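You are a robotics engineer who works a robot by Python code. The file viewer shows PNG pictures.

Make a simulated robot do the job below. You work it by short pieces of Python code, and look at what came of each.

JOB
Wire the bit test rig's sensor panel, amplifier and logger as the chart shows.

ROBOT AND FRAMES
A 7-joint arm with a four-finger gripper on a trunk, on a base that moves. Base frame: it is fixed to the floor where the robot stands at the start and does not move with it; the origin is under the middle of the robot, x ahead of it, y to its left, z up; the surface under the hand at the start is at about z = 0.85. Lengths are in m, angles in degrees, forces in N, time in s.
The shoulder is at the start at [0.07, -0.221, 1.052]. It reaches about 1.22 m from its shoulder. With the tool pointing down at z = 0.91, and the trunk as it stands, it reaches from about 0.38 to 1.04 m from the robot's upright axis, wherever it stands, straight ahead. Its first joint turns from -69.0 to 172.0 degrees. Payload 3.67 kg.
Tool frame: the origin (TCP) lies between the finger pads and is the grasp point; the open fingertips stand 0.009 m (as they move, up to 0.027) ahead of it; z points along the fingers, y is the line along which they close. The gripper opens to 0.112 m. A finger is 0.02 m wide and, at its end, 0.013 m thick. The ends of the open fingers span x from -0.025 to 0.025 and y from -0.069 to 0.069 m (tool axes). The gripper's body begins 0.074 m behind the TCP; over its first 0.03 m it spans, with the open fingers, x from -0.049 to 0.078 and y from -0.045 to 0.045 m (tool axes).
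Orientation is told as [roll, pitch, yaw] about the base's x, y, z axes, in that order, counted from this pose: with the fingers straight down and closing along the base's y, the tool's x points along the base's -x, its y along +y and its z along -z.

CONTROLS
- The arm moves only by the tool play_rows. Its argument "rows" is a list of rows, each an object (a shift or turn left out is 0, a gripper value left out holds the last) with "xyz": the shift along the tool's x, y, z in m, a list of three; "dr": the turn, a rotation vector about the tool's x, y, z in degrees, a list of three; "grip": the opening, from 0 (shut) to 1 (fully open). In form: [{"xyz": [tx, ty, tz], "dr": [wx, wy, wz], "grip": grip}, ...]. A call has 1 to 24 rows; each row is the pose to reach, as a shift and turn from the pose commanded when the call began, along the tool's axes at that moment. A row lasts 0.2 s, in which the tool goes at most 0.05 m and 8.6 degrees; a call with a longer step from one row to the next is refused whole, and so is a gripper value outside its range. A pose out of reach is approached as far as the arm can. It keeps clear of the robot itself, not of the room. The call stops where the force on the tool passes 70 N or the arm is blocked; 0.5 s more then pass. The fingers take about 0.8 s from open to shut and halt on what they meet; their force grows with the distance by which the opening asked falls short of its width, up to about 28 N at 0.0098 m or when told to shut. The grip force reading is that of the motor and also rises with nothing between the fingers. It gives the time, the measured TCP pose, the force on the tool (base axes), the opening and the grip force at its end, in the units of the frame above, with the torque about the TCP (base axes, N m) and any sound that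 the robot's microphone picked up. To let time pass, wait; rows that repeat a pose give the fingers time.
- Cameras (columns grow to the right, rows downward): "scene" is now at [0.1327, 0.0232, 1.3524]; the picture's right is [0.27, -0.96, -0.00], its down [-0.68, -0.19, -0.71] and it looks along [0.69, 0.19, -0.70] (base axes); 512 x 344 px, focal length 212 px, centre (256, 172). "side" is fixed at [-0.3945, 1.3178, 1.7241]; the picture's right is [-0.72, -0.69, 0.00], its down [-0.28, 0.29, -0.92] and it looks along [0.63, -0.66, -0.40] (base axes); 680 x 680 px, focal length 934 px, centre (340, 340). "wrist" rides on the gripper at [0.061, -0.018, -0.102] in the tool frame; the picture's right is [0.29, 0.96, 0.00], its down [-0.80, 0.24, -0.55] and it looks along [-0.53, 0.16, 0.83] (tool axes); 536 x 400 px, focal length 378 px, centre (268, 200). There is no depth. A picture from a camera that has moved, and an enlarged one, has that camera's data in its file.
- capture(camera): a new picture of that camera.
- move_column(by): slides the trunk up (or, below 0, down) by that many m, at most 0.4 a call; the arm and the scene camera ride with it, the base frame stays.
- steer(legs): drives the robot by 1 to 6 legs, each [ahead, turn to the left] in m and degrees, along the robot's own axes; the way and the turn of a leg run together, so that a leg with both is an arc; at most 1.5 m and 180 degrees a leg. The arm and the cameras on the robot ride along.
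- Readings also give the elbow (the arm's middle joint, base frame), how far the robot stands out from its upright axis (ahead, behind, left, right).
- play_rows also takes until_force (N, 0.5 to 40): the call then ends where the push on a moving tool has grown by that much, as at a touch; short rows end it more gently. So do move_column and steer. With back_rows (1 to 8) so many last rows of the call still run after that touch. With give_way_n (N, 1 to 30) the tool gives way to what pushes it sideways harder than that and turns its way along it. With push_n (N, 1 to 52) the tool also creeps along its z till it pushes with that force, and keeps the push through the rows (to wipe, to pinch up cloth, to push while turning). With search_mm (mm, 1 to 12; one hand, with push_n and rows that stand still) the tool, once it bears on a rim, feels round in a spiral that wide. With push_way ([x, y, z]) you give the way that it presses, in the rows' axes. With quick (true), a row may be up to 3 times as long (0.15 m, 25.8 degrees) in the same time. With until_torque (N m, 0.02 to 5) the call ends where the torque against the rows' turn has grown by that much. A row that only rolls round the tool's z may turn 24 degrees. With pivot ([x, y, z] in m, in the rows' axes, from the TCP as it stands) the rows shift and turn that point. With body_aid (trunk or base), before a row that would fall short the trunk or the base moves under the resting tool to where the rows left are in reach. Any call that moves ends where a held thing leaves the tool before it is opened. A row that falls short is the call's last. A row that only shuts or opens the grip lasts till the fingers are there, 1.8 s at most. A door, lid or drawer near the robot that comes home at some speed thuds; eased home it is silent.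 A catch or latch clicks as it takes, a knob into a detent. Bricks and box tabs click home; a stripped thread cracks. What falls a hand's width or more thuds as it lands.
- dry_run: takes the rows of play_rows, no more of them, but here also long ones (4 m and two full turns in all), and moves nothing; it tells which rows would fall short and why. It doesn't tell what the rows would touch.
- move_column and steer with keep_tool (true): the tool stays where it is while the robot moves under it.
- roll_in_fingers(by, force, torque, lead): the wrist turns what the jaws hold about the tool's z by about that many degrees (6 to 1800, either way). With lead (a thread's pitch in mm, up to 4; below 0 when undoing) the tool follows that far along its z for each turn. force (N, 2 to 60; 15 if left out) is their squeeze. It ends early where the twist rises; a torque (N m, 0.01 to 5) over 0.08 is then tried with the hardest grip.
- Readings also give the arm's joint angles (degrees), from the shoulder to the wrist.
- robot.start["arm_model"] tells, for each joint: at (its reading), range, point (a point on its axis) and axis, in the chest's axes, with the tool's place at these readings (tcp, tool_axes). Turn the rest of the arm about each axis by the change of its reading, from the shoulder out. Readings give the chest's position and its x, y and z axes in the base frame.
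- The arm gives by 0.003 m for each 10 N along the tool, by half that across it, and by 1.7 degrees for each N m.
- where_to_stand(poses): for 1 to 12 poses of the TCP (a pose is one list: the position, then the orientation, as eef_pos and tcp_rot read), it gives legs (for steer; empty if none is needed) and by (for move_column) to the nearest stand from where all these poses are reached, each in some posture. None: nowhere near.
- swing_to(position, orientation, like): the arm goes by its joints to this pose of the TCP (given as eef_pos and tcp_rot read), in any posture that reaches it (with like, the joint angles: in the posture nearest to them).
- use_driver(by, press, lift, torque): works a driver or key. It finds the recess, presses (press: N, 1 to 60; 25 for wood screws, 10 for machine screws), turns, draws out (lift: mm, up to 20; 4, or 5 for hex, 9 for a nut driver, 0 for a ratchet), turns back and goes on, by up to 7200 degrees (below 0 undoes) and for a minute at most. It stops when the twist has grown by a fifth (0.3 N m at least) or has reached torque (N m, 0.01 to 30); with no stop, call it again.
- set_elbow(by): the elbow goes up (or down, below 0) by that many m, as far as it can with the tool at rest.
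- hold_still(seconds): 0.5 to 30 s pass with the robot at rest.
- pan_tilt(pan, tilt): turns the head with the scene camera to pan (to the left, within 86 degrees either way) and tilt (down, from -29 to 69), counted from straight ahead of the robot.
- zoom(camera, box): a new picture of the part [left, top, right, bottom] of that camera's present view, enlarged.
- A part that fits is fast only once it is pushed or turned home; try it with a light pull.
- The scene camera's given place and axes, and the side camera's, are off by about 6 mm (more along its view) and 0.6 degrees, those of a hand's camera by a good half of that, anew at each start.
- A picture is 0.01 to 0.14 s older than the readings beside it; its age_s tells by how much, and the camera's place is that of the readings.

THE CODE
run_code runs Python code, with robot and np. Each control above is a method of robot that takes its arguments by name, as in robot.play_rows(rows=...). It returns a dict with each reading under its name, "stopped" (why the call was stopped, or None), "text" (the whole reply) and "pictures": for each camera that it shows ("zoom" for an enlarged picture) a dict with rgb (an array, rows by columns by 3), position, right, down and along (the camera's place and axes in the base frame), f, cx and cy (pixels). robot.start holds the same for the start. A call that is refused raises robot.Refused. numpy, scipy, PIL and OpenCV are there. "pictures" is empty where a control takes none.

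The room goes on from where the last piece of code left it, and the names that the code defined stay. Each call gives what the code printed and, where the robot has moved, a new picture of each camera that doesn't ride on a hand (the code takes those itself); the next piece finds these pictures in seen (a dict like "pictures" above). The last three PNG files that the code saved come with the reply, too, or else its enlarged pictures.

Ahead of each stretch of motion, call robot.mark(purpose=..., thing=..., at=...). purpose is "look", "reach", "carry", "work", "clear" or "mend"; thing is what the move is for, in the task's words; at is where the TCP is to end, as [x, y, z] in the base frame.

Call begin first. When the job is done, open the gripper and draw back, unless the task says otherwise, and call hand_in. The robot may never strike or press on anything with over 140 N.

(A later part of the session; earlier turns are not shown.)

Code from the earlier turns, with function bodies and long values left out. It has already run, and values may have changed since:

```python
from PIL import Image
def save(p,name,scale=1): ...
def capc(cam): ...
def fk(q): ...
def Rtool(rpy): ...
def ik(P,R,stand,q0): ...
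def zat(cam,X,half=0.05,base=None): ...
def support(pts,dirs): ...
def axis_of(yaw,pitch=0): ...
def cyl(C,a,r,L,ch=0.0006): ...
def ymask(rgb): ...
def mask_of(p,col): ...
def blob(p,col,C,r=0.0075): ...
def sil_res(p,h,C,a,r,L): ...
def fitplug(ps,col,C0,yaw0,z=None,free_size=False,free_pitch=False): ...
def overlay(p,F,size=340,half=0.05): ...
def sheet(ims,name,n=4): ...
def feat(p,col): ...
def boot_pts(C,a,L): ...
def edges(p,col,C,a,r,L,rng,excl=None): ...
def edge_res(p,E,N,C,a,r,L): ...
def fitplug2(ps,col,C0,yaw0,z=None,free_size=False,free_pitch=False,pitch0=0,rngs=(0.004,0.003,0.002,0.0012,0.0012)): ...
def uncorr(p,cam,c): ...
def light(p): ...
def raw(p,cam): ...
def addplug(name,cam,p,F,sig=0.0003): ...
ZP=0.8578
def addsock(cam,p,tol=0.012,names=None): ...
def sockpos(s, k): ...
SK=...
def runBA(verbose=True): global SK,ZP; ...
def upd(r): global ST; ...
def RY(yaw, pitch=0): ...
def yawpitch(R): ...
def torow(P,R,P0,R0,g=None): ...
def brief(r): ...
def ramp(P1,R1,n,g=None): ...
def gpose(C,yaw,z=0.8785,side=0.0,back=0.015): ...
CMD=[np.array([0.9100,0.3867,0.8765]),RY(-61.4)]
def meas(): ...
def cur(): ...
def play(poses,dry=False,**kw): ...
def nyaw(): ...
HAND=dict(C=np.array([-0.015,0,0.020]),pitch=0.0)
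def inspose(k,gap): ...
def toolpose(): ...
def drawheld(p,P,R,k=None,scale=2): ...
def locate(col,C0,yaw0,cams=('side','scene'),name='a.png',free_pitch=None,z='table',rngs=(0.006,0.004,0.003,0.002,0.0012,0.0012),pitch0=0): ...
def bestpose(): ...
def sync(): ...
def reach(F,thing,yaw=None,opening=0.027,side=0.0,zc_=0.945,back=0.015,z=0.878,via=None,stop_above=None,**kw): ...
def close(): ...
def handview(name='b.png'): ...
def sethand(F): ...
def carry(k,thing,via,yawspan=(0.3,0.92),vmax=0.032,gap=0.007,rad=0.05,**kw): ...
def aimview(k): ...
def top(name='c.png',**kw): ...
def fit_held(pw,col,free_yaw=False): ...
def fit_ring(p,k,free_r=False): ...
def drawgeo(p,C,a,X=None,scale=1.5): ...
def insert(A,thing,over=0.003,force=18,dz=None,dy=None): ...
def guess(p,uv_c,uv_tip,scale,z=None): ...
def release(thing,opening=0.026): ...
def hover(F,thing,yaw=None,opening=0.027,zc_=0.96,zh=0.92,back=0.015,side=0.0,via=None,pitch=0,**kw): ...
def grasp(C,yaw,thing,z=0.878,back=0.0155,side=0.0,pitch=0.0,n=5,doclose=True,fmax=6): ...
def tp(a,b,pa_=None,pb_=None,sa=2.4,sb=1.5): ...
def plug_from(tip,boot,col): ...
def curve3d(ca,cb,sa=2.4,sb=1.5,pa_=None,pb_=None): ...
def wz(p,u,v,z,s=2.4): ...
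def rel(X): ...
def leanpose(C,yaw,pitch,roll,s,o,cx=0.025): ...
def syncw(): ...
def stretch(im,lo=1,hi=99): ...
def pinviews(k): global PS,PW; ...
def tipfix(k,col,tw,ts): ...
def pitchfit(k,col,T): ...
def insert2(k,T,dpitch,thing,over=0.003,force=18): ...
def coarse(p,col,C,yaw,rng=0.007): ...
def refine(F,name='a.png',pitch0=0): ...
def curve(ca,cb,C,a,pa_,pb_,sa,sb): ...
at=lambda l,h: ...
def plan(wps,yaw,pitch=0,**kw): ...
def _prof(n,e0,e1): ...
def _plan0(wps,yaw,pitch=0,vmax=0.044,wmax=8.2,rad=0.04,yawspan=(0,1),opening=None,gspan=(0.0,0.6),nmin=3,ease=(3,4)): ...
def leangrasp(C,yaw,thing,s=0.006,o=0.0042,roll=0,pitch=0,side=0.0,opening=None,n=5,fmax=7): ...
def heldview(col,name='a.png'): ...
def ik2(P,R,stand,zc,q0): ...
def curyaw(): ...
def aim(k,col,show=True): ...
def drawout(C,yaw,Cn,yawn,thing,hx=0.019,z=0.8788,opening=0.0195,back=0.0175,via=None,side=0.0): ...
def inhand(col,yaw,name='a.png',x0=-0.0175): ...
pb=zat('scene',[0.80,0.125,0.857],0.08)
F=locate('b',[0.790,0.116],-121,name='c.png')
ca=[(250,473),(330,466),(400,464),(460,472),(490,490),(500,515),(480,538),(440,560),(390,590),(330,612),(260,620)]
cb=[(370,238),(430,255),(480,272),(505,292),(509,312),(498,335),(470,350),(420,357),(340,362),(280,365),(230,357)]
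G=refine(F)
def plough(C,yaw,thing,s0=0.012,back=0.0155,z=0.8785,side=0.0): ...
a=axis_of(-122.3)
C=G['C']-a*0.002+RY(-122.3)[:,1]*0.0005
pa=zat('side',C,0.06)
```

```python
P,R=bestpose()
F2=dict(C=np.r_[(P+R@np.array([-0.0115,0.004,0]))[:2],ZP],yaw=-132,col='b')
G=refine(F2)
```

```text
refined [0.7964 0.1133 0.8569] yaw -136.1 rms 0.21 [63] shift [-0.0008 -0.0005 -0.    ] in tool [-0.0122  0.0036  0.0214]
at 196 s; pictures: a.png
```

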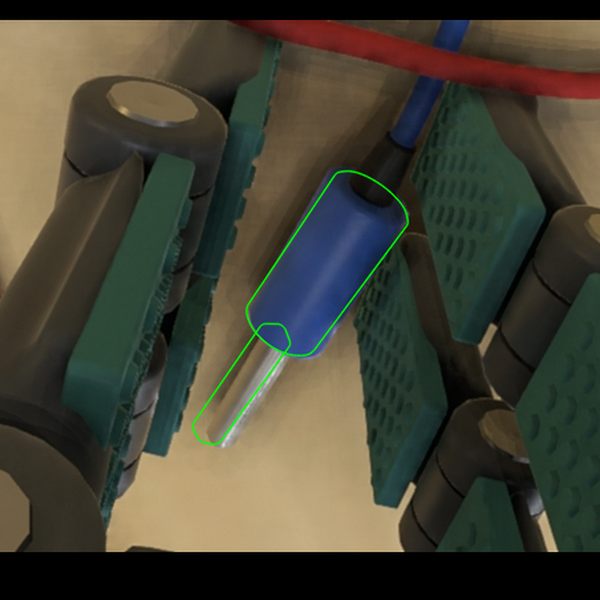

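```python
sync(); P,R=cur(); Rg=RY(-128); Pg=G['C']-Rg@np.array([-0.0168,0,0.878-ZP])
print(R.T@(Pg-P))
robot.mark(purpose='reach',thing='second plug of the first blue lead',at=list(Pg))
r=play(ramp(Pg,Rg,2)+[(Pg,Rg,None)])
r=close(); P,R=bestpose(); CMD[:]=P,R
HAND['C']=np.array([-0.0158,0,P[2]-ZP]); HAND['pitch']=0.0
x=heldview('b'); print(HAND)
pa=zat('side',C,0.06); save(pa,'c.png',1.2)
```

```text
[0.0044 0.0052 0.0001]
t 196.5 pos [0.8075, 0.1258, 0.8777] rot [-0.1, 0.1, -127.8] F [-0.4, -0.4, 0.8] T [-0.03, 0.05, 0.02] open 0.026 gf 0.0 stop None
    joint angles: [143.3, 5.2, -26.2, 107.7, 19.0, -38.3, 123.5] | joints allow a turn about the tool's z of: [80.0, -360.0]
t 198.4 pos [0.8075, 0.1259, 0.8777] rot [-0.2, 0.1, -127.8] F [-0.5, -0.1, 0.0] T [-0.04, 0.02, 0.02] open 0.0146 gf 27.7 stop None
    mean force: [-0.01, -0.02, 0.03] | joint angles: [143.2, 5.1, -26.2, 107.6, 19.0, -38.5, 123.5] | joints allow a turn about the tool's z of: [80.0, -360.0]
held [-0.0168  0.0013  0.    ] 41 0.00016357495627573957
{'C': array([-0.0158,  0.    ,  0.0212]), 'pitch': 0.0}
at 198 s; pictures: scene, side, a.png, c.png
```

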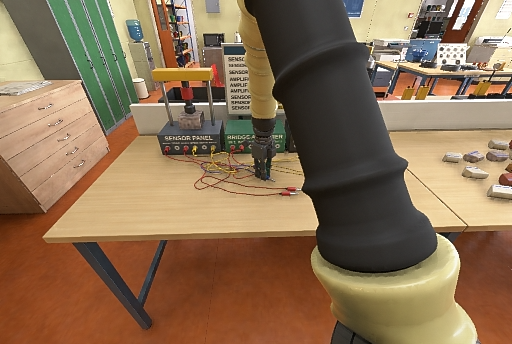

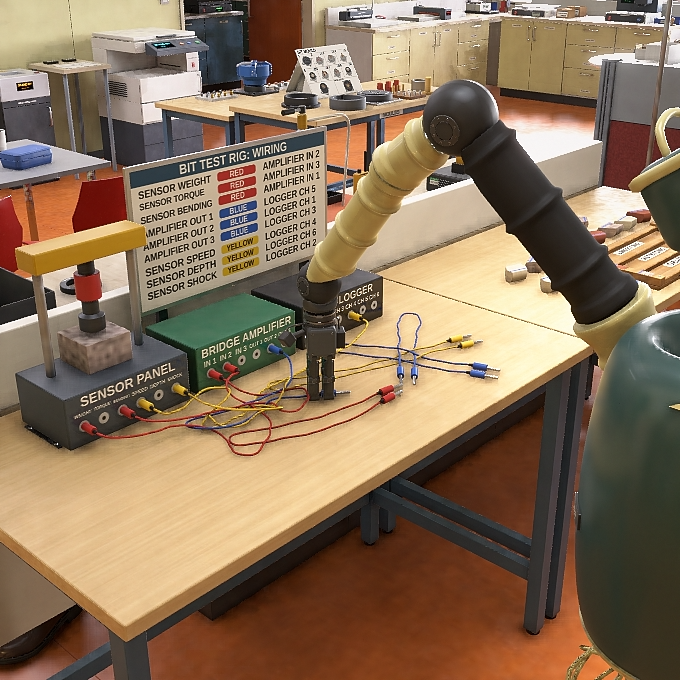

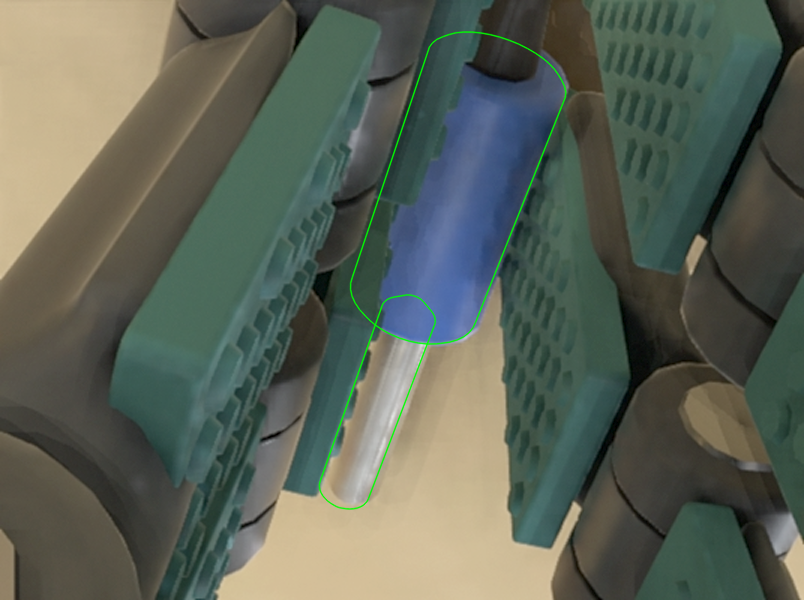

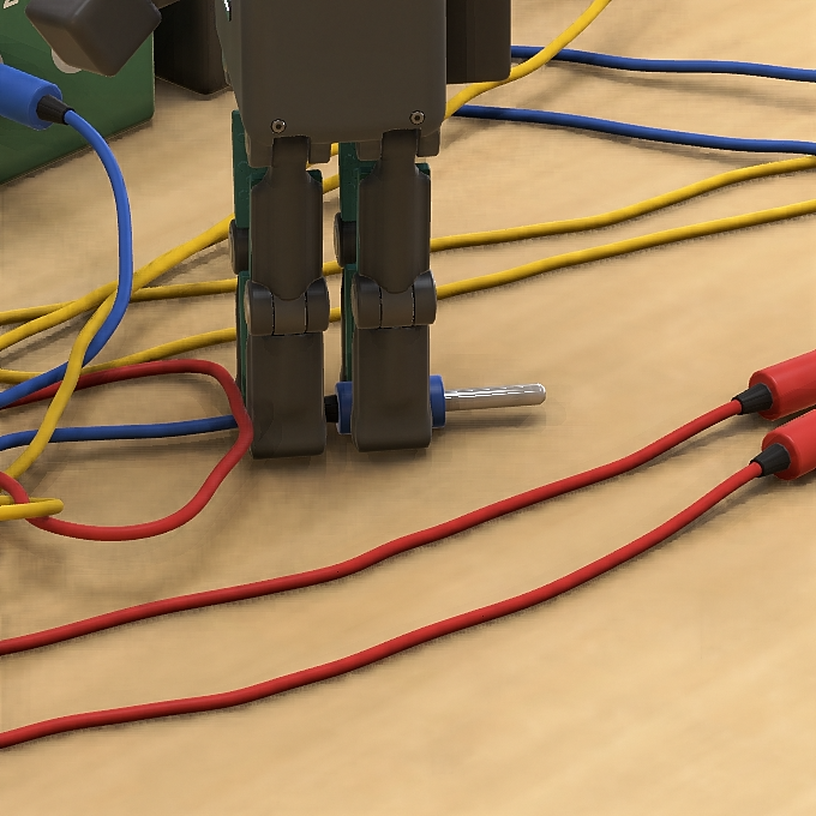

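```python
HAND['C'][0]=-0.0165
r=carry('L1','blue plug to CH 1',[[0.80,0.085,0.905],[0.835,0.0,0.935],[0.895,-0.04,0.925]],yawspan=(0.08,0.8),vmax=0.026)
A=aim('L1','b'); top()
```

```text
t 203.3 pos [0.9295, -0.0419, 0.9088] rot [0.2, -0.1, 0.7] F [0.6, 3.0, -0.5] T [0.04, -0.01, -0.07] open 0.0146 gf 27.5 stop None
    joint angles: [152.9, 41.4, -14.2, 89.5, -34.0, -54.4, 20.5] | joints allow a turn about the tool's z of: [220.0, -210.0]
held [-0.0168  0.0014] 36 0.09 ring [-0.0013 -0.001 ] 46 | dy -0.0011 (model 0.0016) dz 0.0008 gap 0.0051 (wrist 0.0042 model 0.0063) yaw/pitch [0.8 0.1]
at 206 s; pictures: scene, side, a.png, c.png
```

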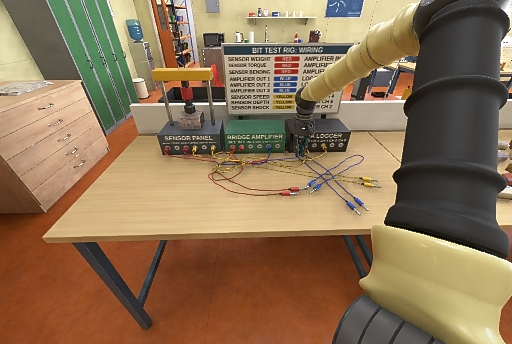

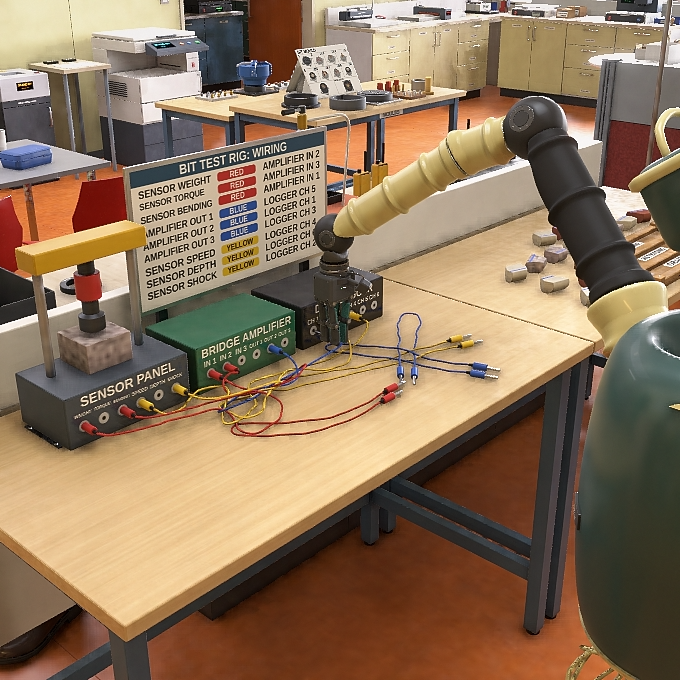

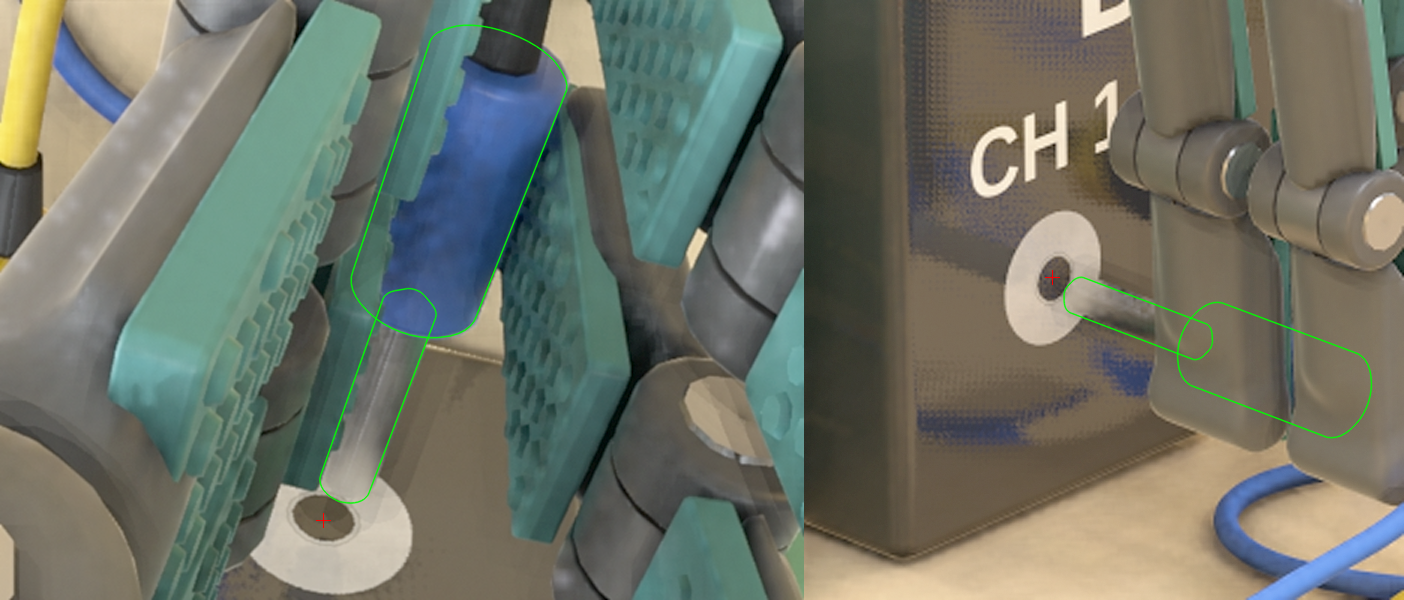

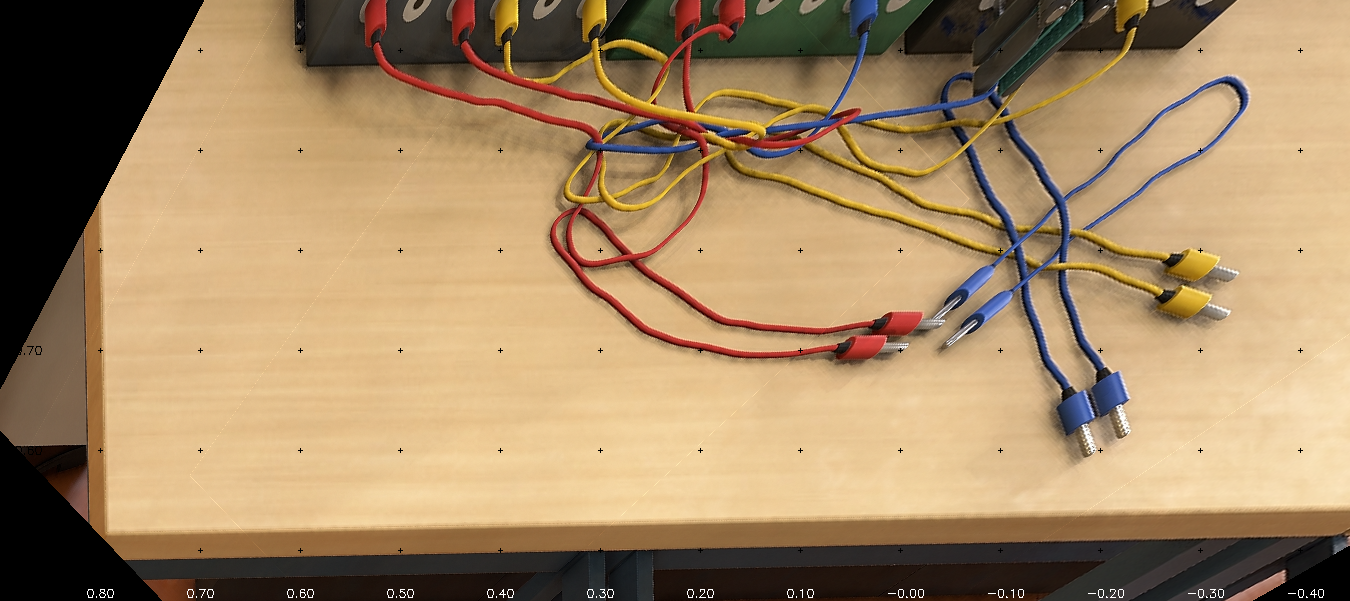

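```python
r=insert(A,'blue plug into CH 1',dz=0.0004,over=0.0035,force=22)
A=aim('L1','b')
pa=zat('side',[0.9,0.24,0.87],0.2); save(pa,'b.png',2)
pb=zat('scene',[0.9,0.24,0.87],0.17); save(pb,'c.png',2.4)
```

```text
t 208.3 pos [0.9657, -0.0402, 0.9102] rot [0.2, 0.4, 0.5] F [-9.4, -2.4, -0.2] T [0.01, 0.17, -0.2] open 0.0146 gf 27.5 stop None
    joint angles: [148.2, 41.8, -11.4, 82.6, -32.3, -57.6, 18.4] | joints allow a turn about the tool's z of: [210.0, -210.0] | heard: snap
went 0.0363 of 0.0351
held [-0.0167  0.0012] 40 0.16 ring [ 0.0002 -0.0004] 27 | dy -0.0004 (model 0.0009) dz 0.0004 gap -0.0300 (wrist -0.0302 model -0.0297) yaw/pitch [ 0.5 -0.4]
at 208 s; pictures: scene, side, a.png, b.png, c.png
```

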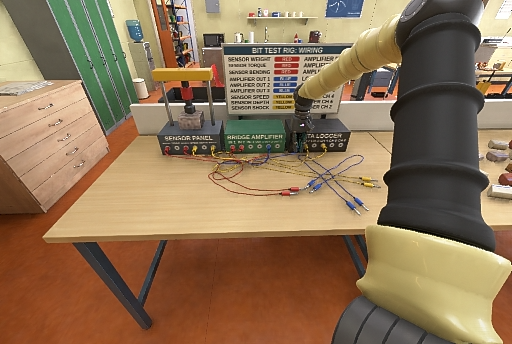

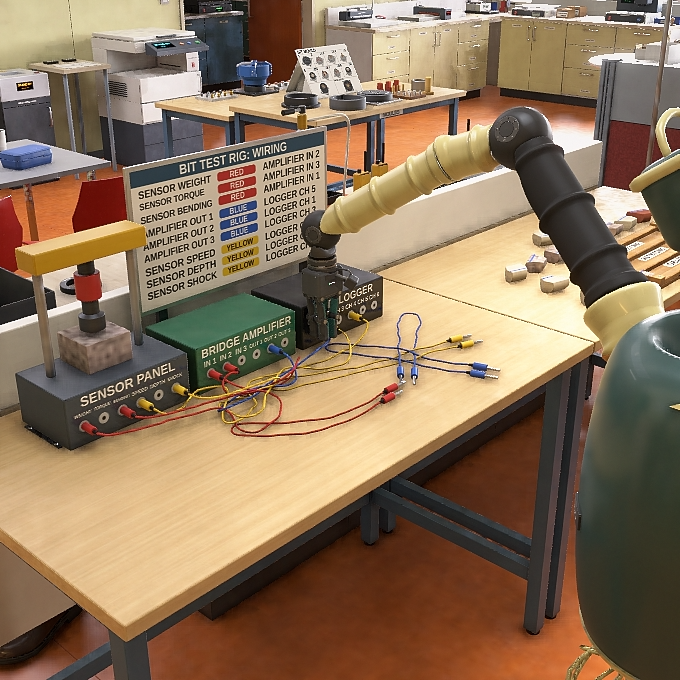

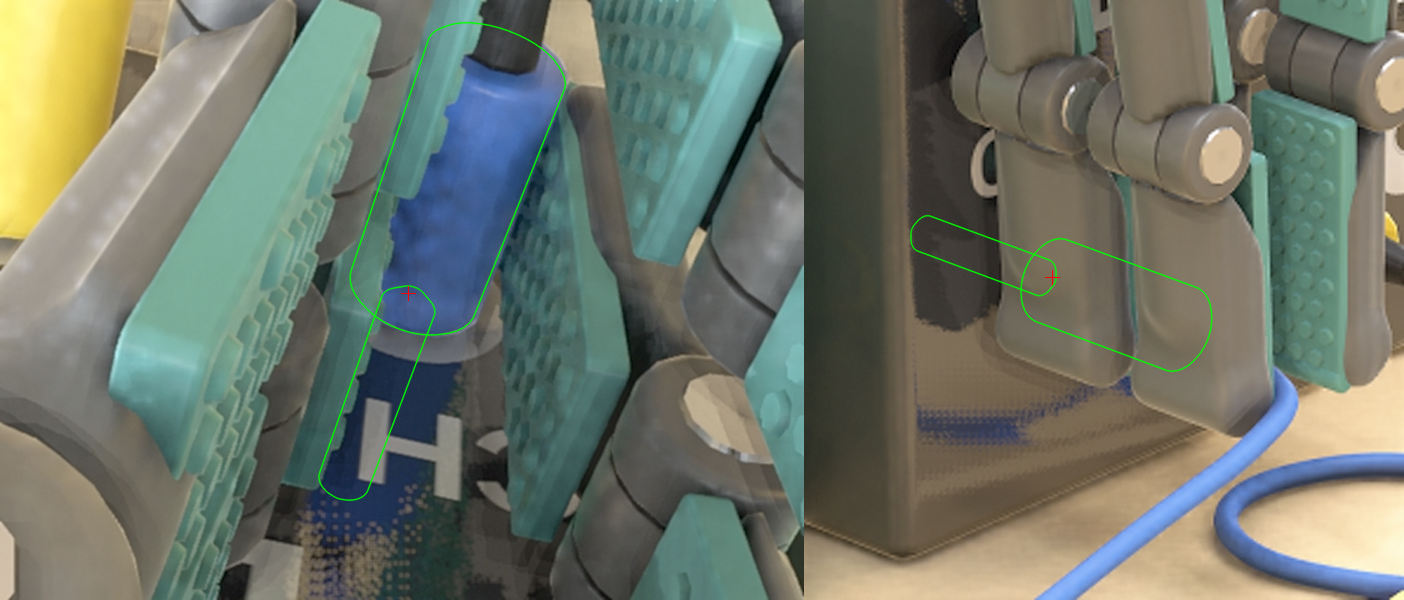

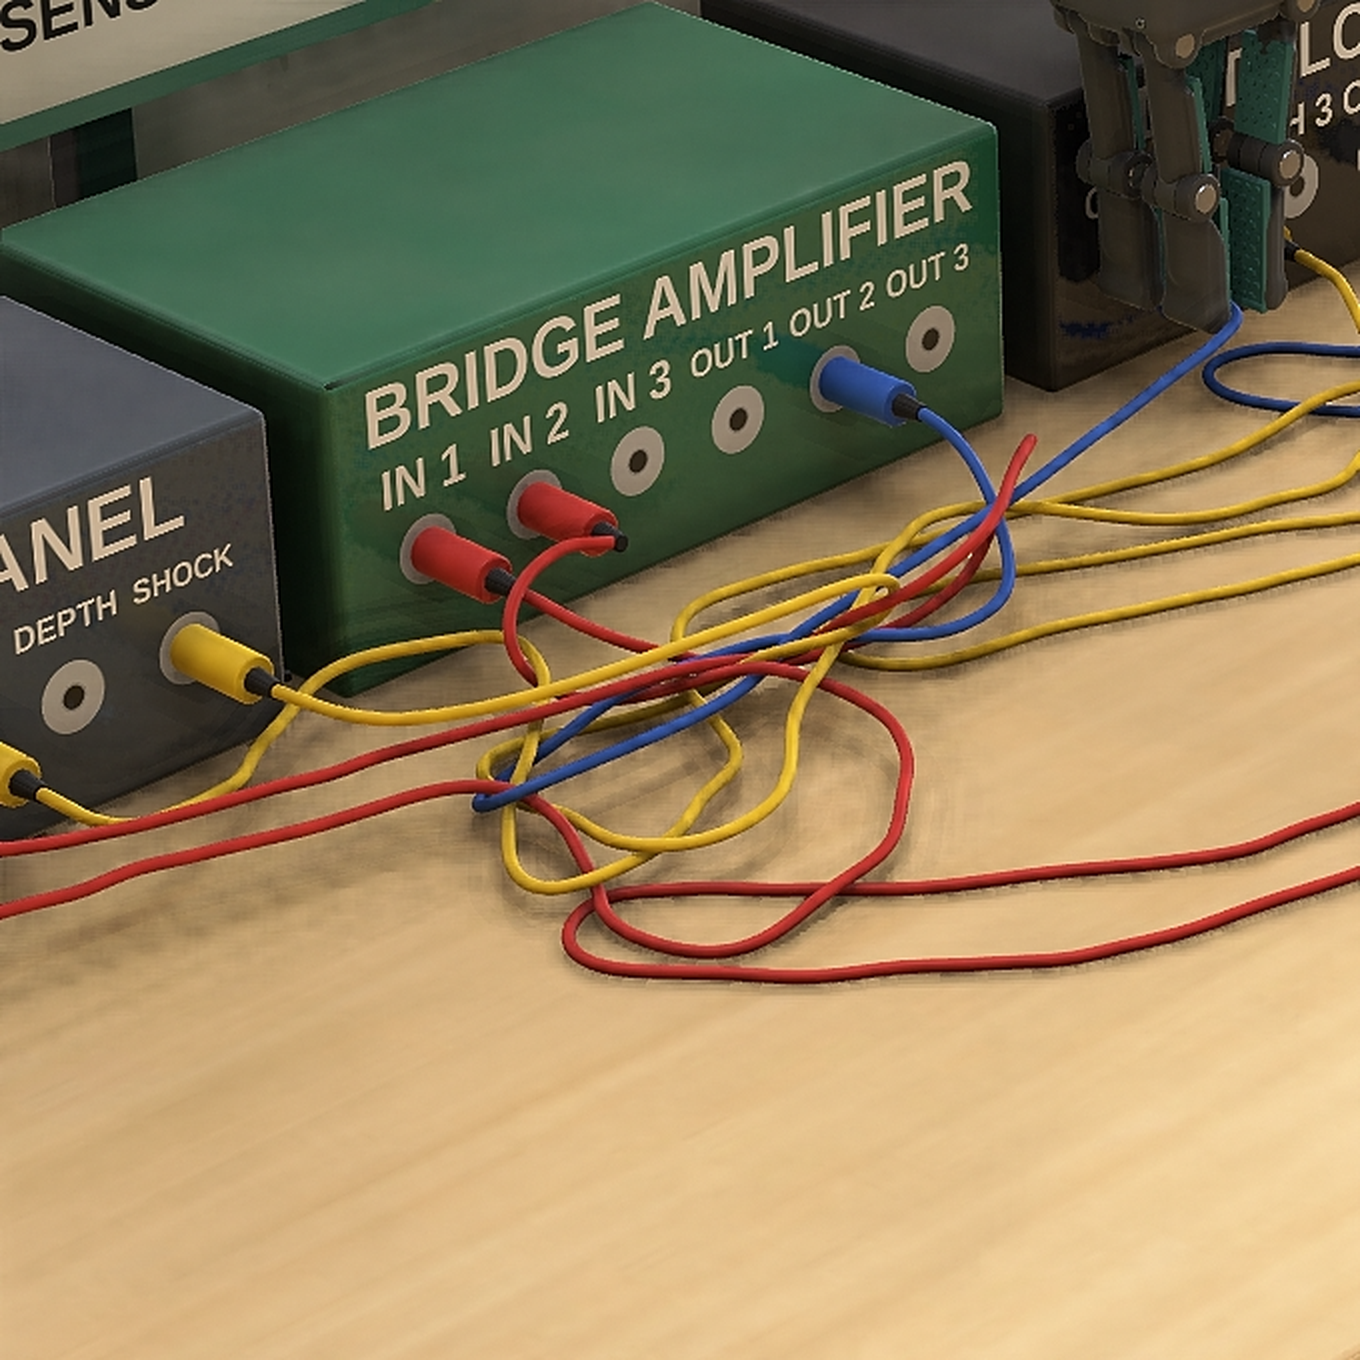

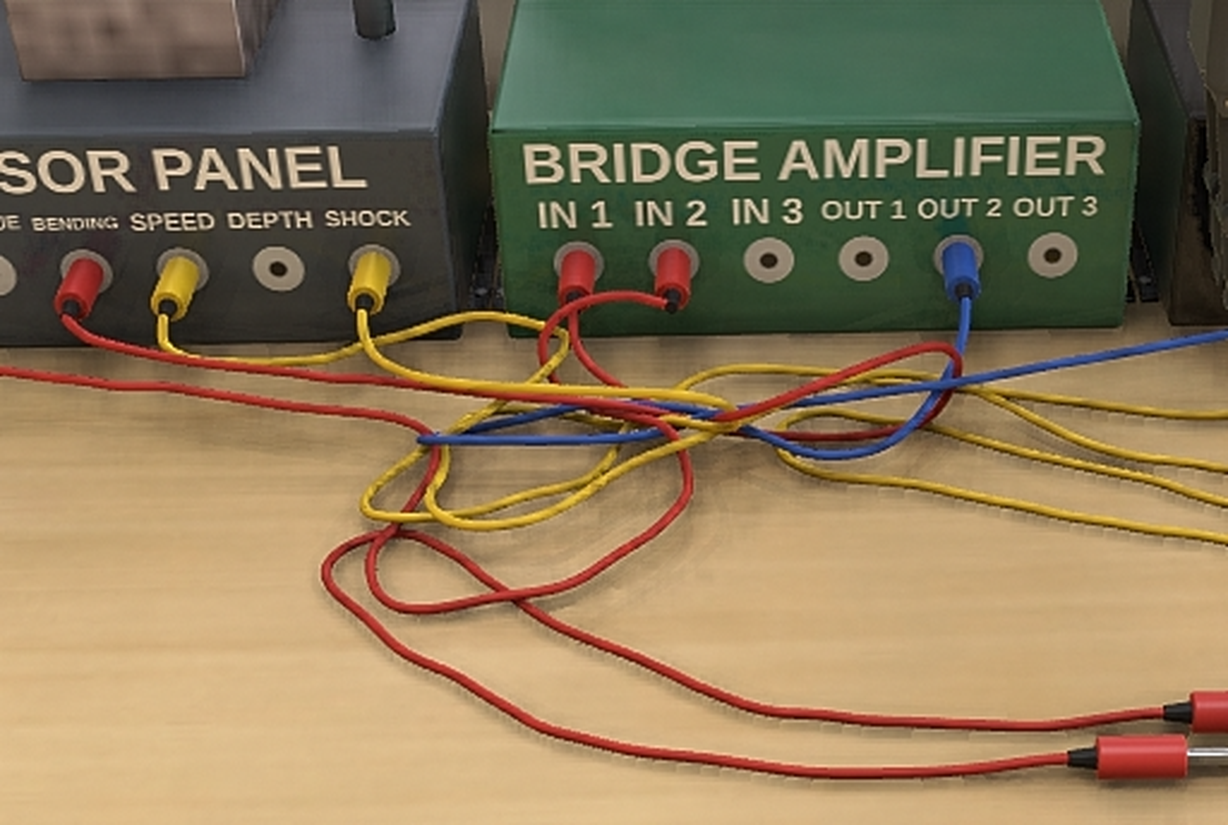

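```python
pa=zat('side',[0.80,-0.135,0.855],0.085); save(pa,'a.png',1.8)
pb=zat('scene',[0.80,-0.135,0.855],0.075); save(pb,'b.png',2.4)
pc=zat('side',[0.73,-0.02,0.855],0.08); save(pc,'c.png',1.6)
```

```text
at 208 s; pictures: a.png, b.png, c.png
```

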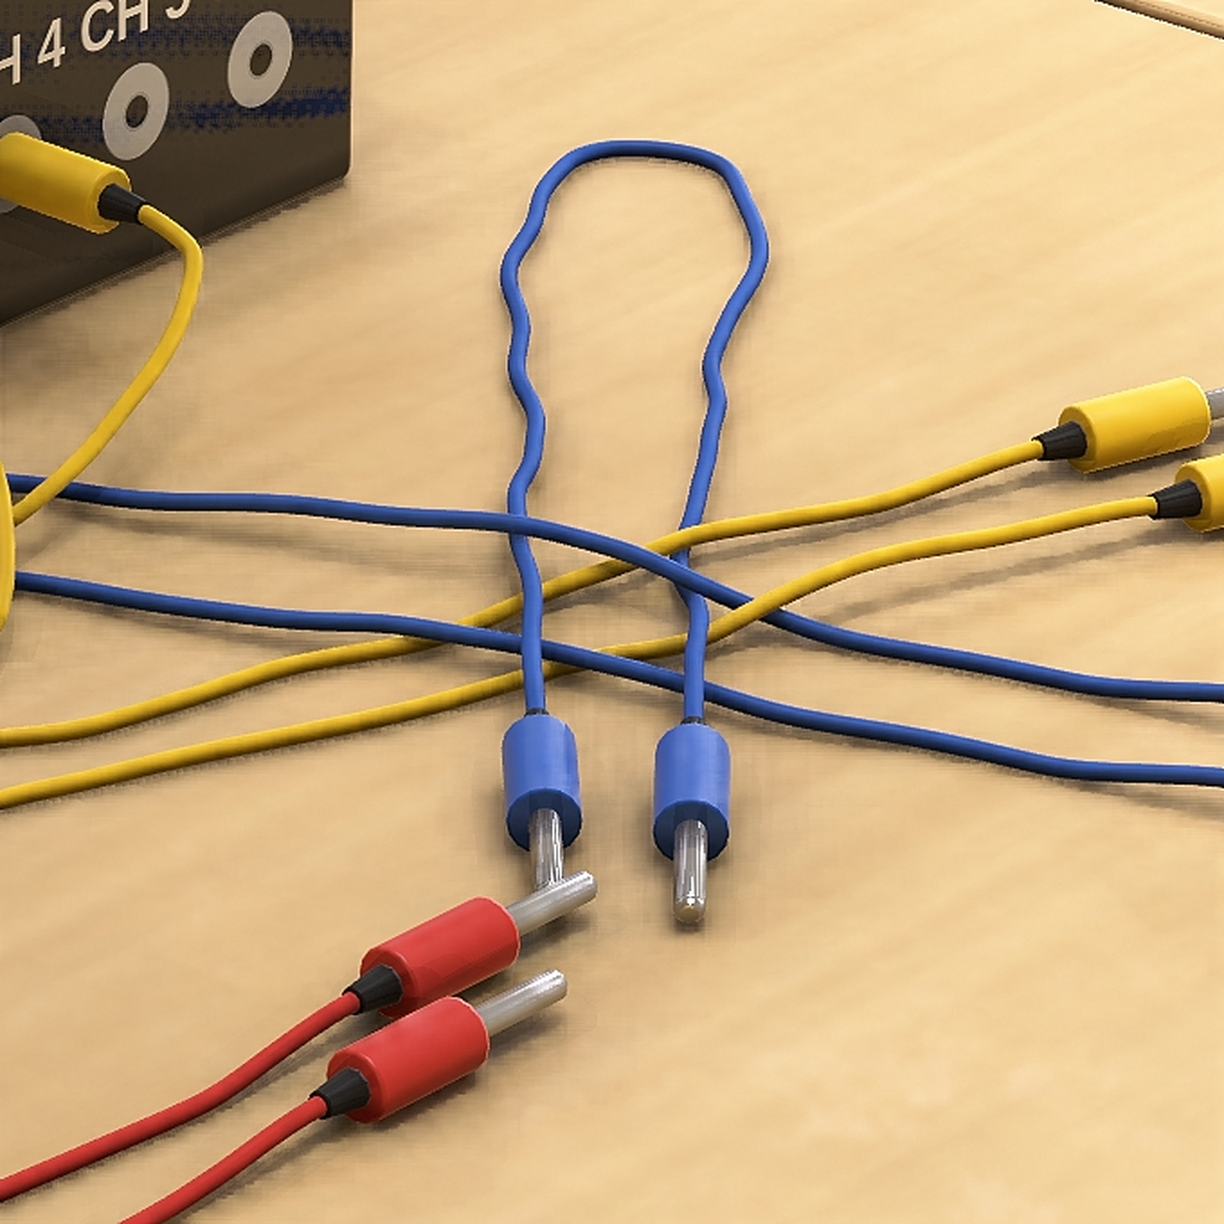

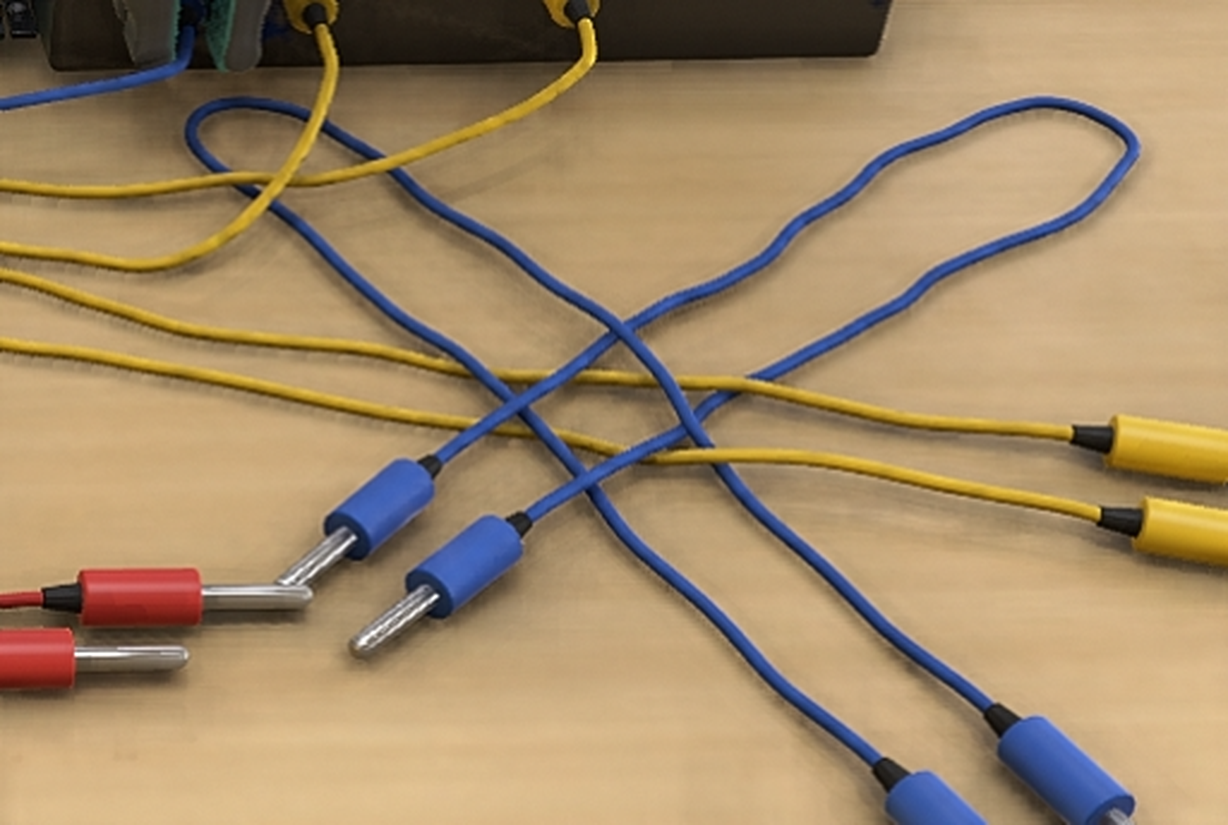

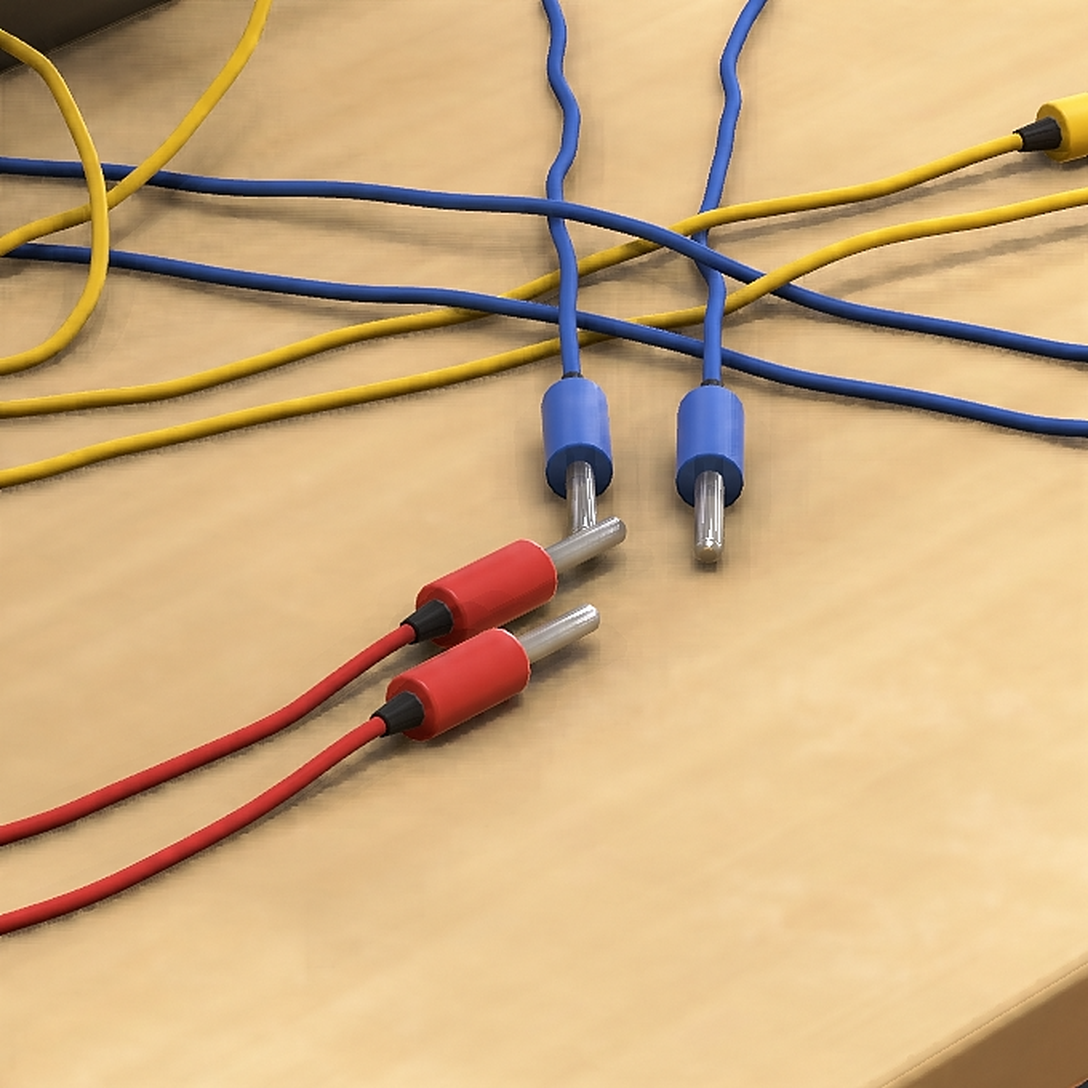

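```python
Fa=locate('r',[0.722,0.007],-91,name='a.png')
Fb=locate('r',[0.697,0.047],-91,name='b.png')
a=axis_of(Fb['yaw']); e=np.cross([0,0,1.],a); d=Fa['C']-Fb['C']; print(d@a,d@e)
qa=zat('side',[0.71,0.07,0.855],0.08); qb=zat('scene',[0.71,0.07,0.855],0.07)
Image.fromarray(np.hstack([np.array(Image.fromarray(qa['rgb']).resize((680,680))),np.array(Image.fromarray(zat('side',sockpos(SK,'S2')+[-0.04,0,-0.01],0.09)['rgb']).resize((680,680)))])).save('c.png')
```

```text
r [0.7205 0.0106 0.8569] yaw -90.6 pitch 0.4 rms 0.04 [79, 79]
r [0.6971 0.0464 0.8569] yaw -90.4 pitch -1.6 rms 0.09 [64, 45]
0.03567878978741791 0.02362420892441873
at 208 s; pictures: a.png, b.png, c.png
```

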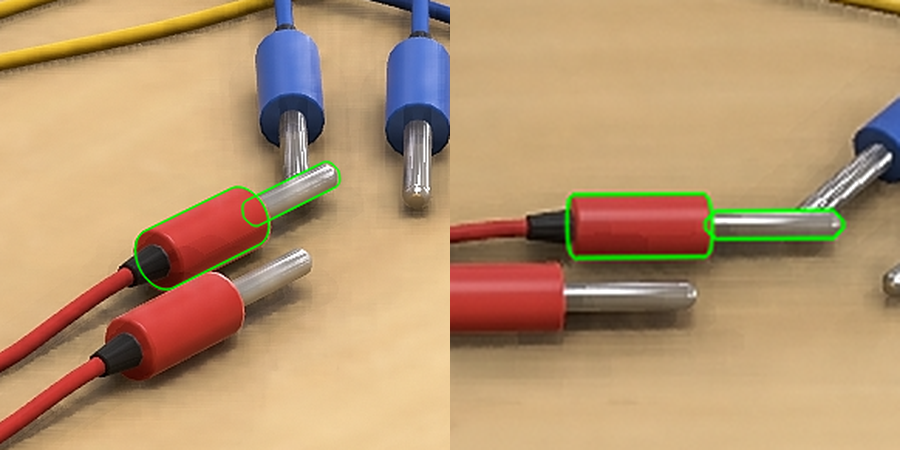

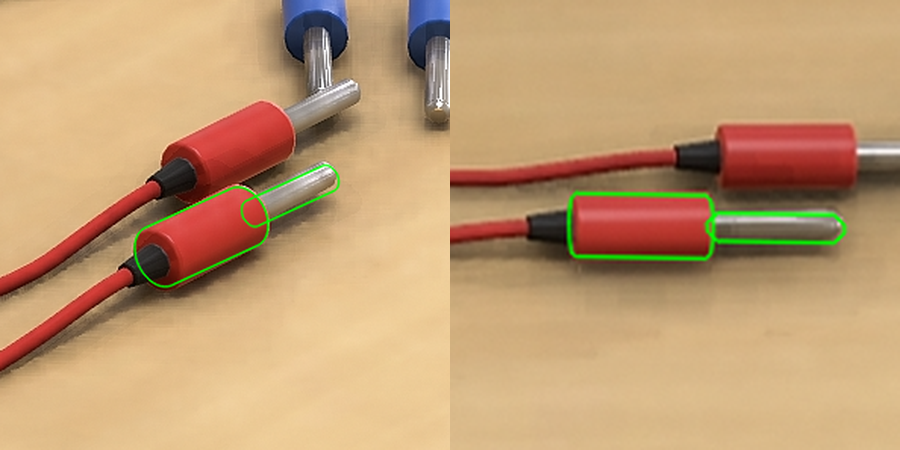

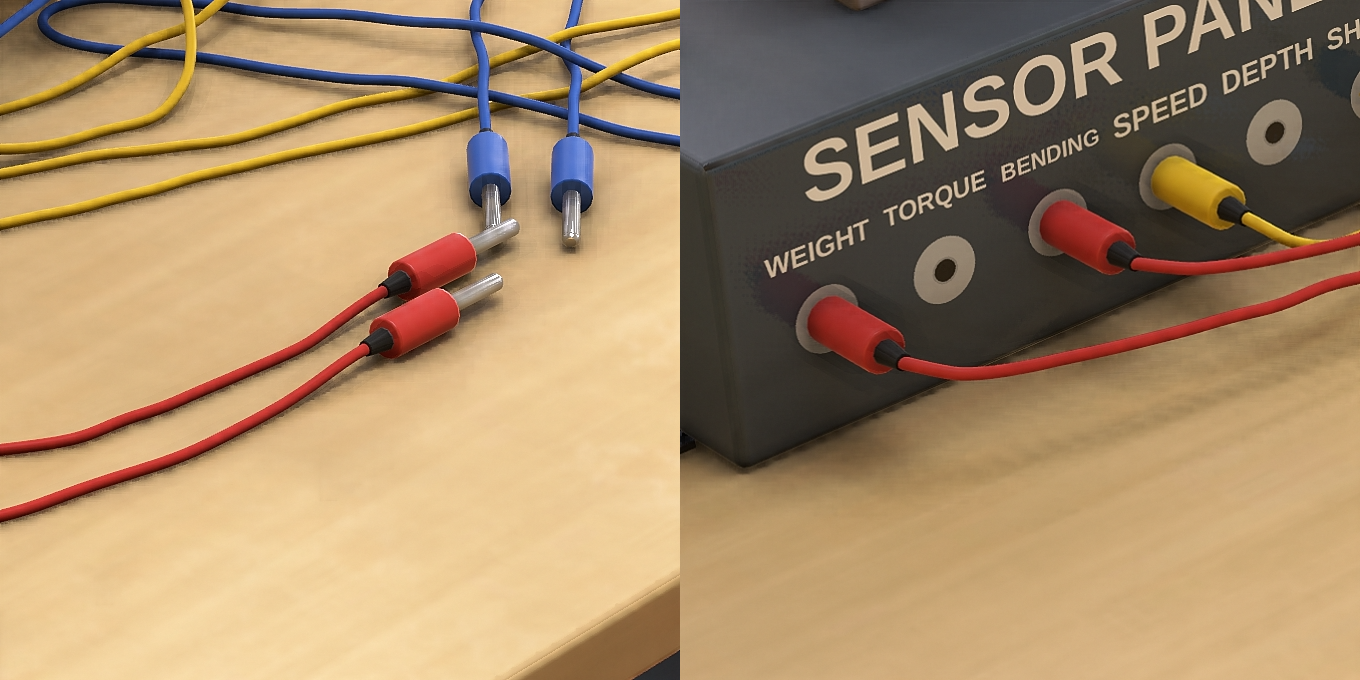

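```python
r=release('blue plug in CH 1',0.022)
r=hover(Fb,'first plug of the last red lead',yaw=-90.4,opening=0.022,back=0.0165,side=-0.0015,zh=0.915)
G=refine(Fb)
handview('b.png'); top()
```

```text
t 209.3 pos [0.9667, -0.0395, 0.911] rot [0.1, -0.1, 1.0] F [0.1, 1.0, 0.1] T [0.03, 0.02, 0.04] open 0.0226 gf 0.0 stop None
    joint angles: [148.4, 41.8, -11.4, 82.8, -32.6, -57.1, 18.1] | joints allow a turn about the tool's z of: [210.0, -210.0]
t 212.6 pos [0.6959, 0.064, 0.9155] rot [0.2, -0.3, -90.1] F [-0.5, 0.2, -0.6] T [-0.03, -0.01, -0.02] open 0.0226 gf 0.0 stop None
    joint angles: [158.6, 9.8, -26.0, 124.2, 1.2, -32.2, 96.4] | joints allow a turn about the tool's z of: [120.0, -310.0]
refined [0.6953 0.0442 0.8569] yaw -90.3 rms 0.11 [61] shift [-0.0017 -0.0022 -0.    ] in tool [-0.0187 -0.0005  0.0587]
at 213 s; pictures: scene, side, a.png, b.png, c.png
```

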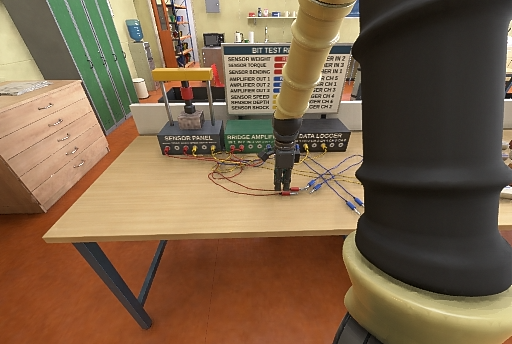

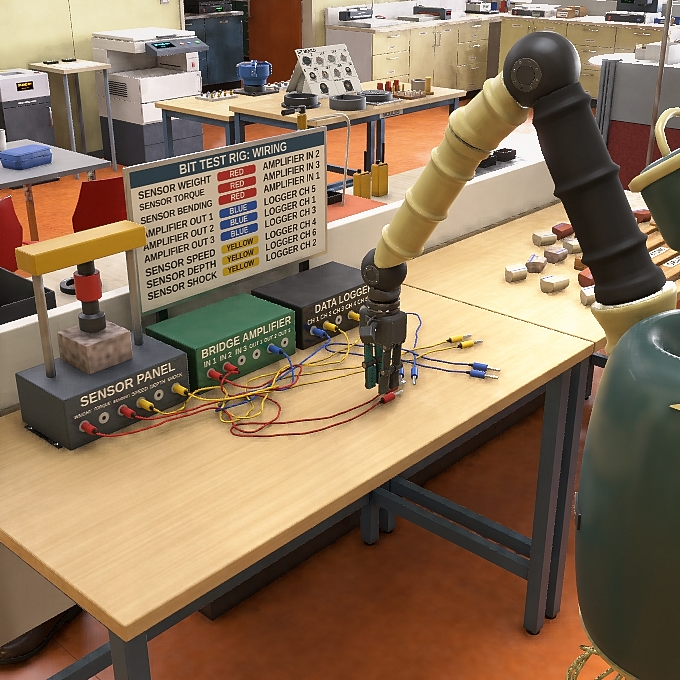

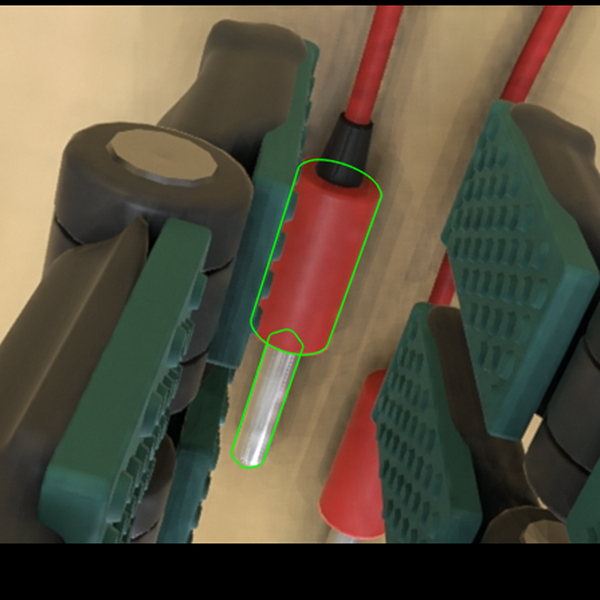

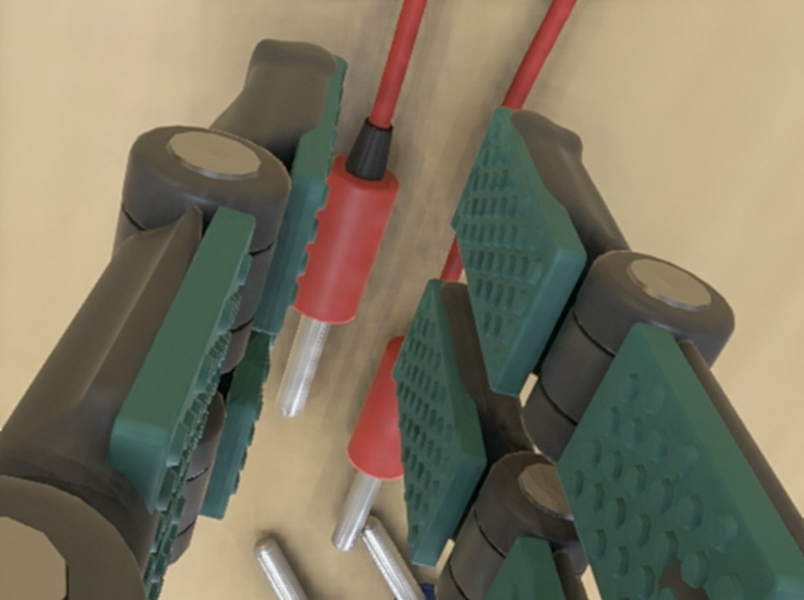

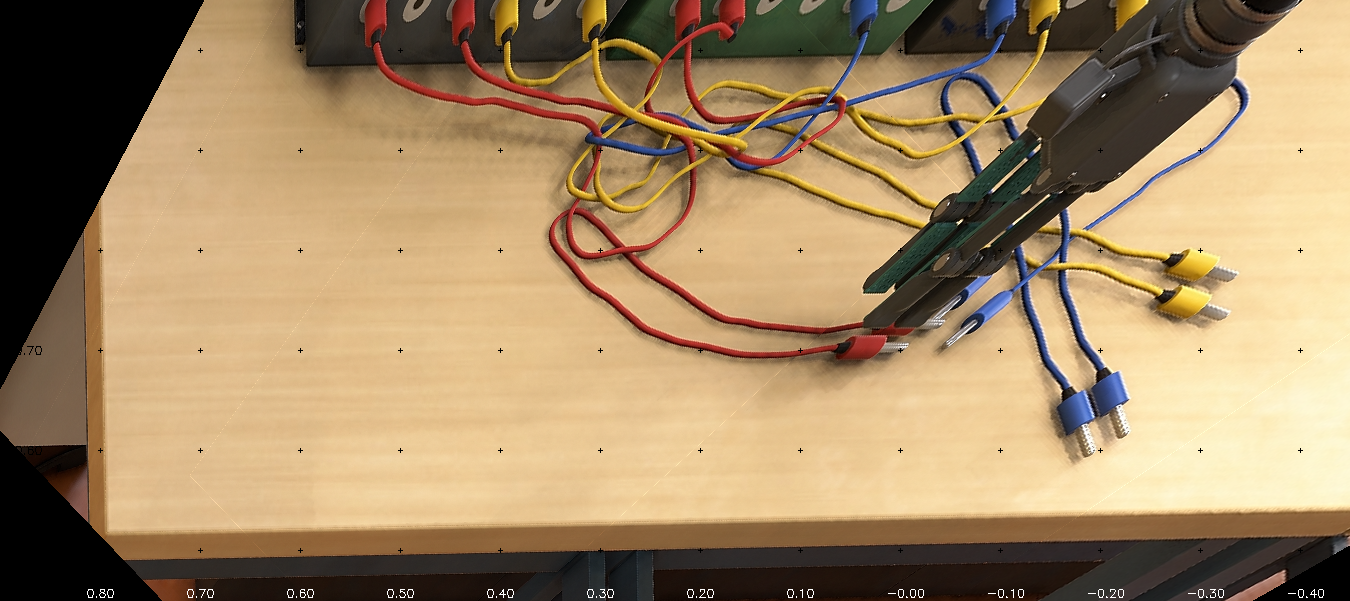

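```python
ok=grasp(G['C'],-90.4,'first plug of the last red lead',back=0.016,side=-0.002,n=4)
print(ok); x=heldview('r')
pa=zat('side',G['C'],0.06); save(pa,'c.png',1.2)
```

```text
t 213.7 pos [0.6947, 0.0616, 0.8767] rot [0.3, 0.2, -90.4] F [1.1, 0.5, 0.7] T [0.02, 0.01, 0.06] open 0.0226 gf 0.1 stop None
    joint angles: [155.5, 11.7, -25.6, 125.1, 1.9, -27.7, 95.7] | joints allow a turn about the tool's z of: [120.0, -330.0]
plug in tool [-0.0168  0.0018  0.0206]
t 214.3 pos [0.6943, 0.0613, 0.8767] rot [-0.1, 0.2, -90.6] F [0.1, 0.5, 1.1] T [0.0, -0.03, 0.0] open 0.0151 gf 27.3 stop None
    mean force: [0.22, 0.04, 0.89] | joint angles: [155.4, 11.8, -25.7, 125.0, 1.9, -28.0, 95.6] | joints allow a turn about the tool's z of: [120.0, -330.0]
hand {'C': array([-0.0166,  0.    ,  0.0201]), 'pitch': 0.0}
True
held [-0.0155  0.0013  0.    ] 42 4.9339926372233734e-05
at 214 s; pictures: scene, side, a.png, c.png
```

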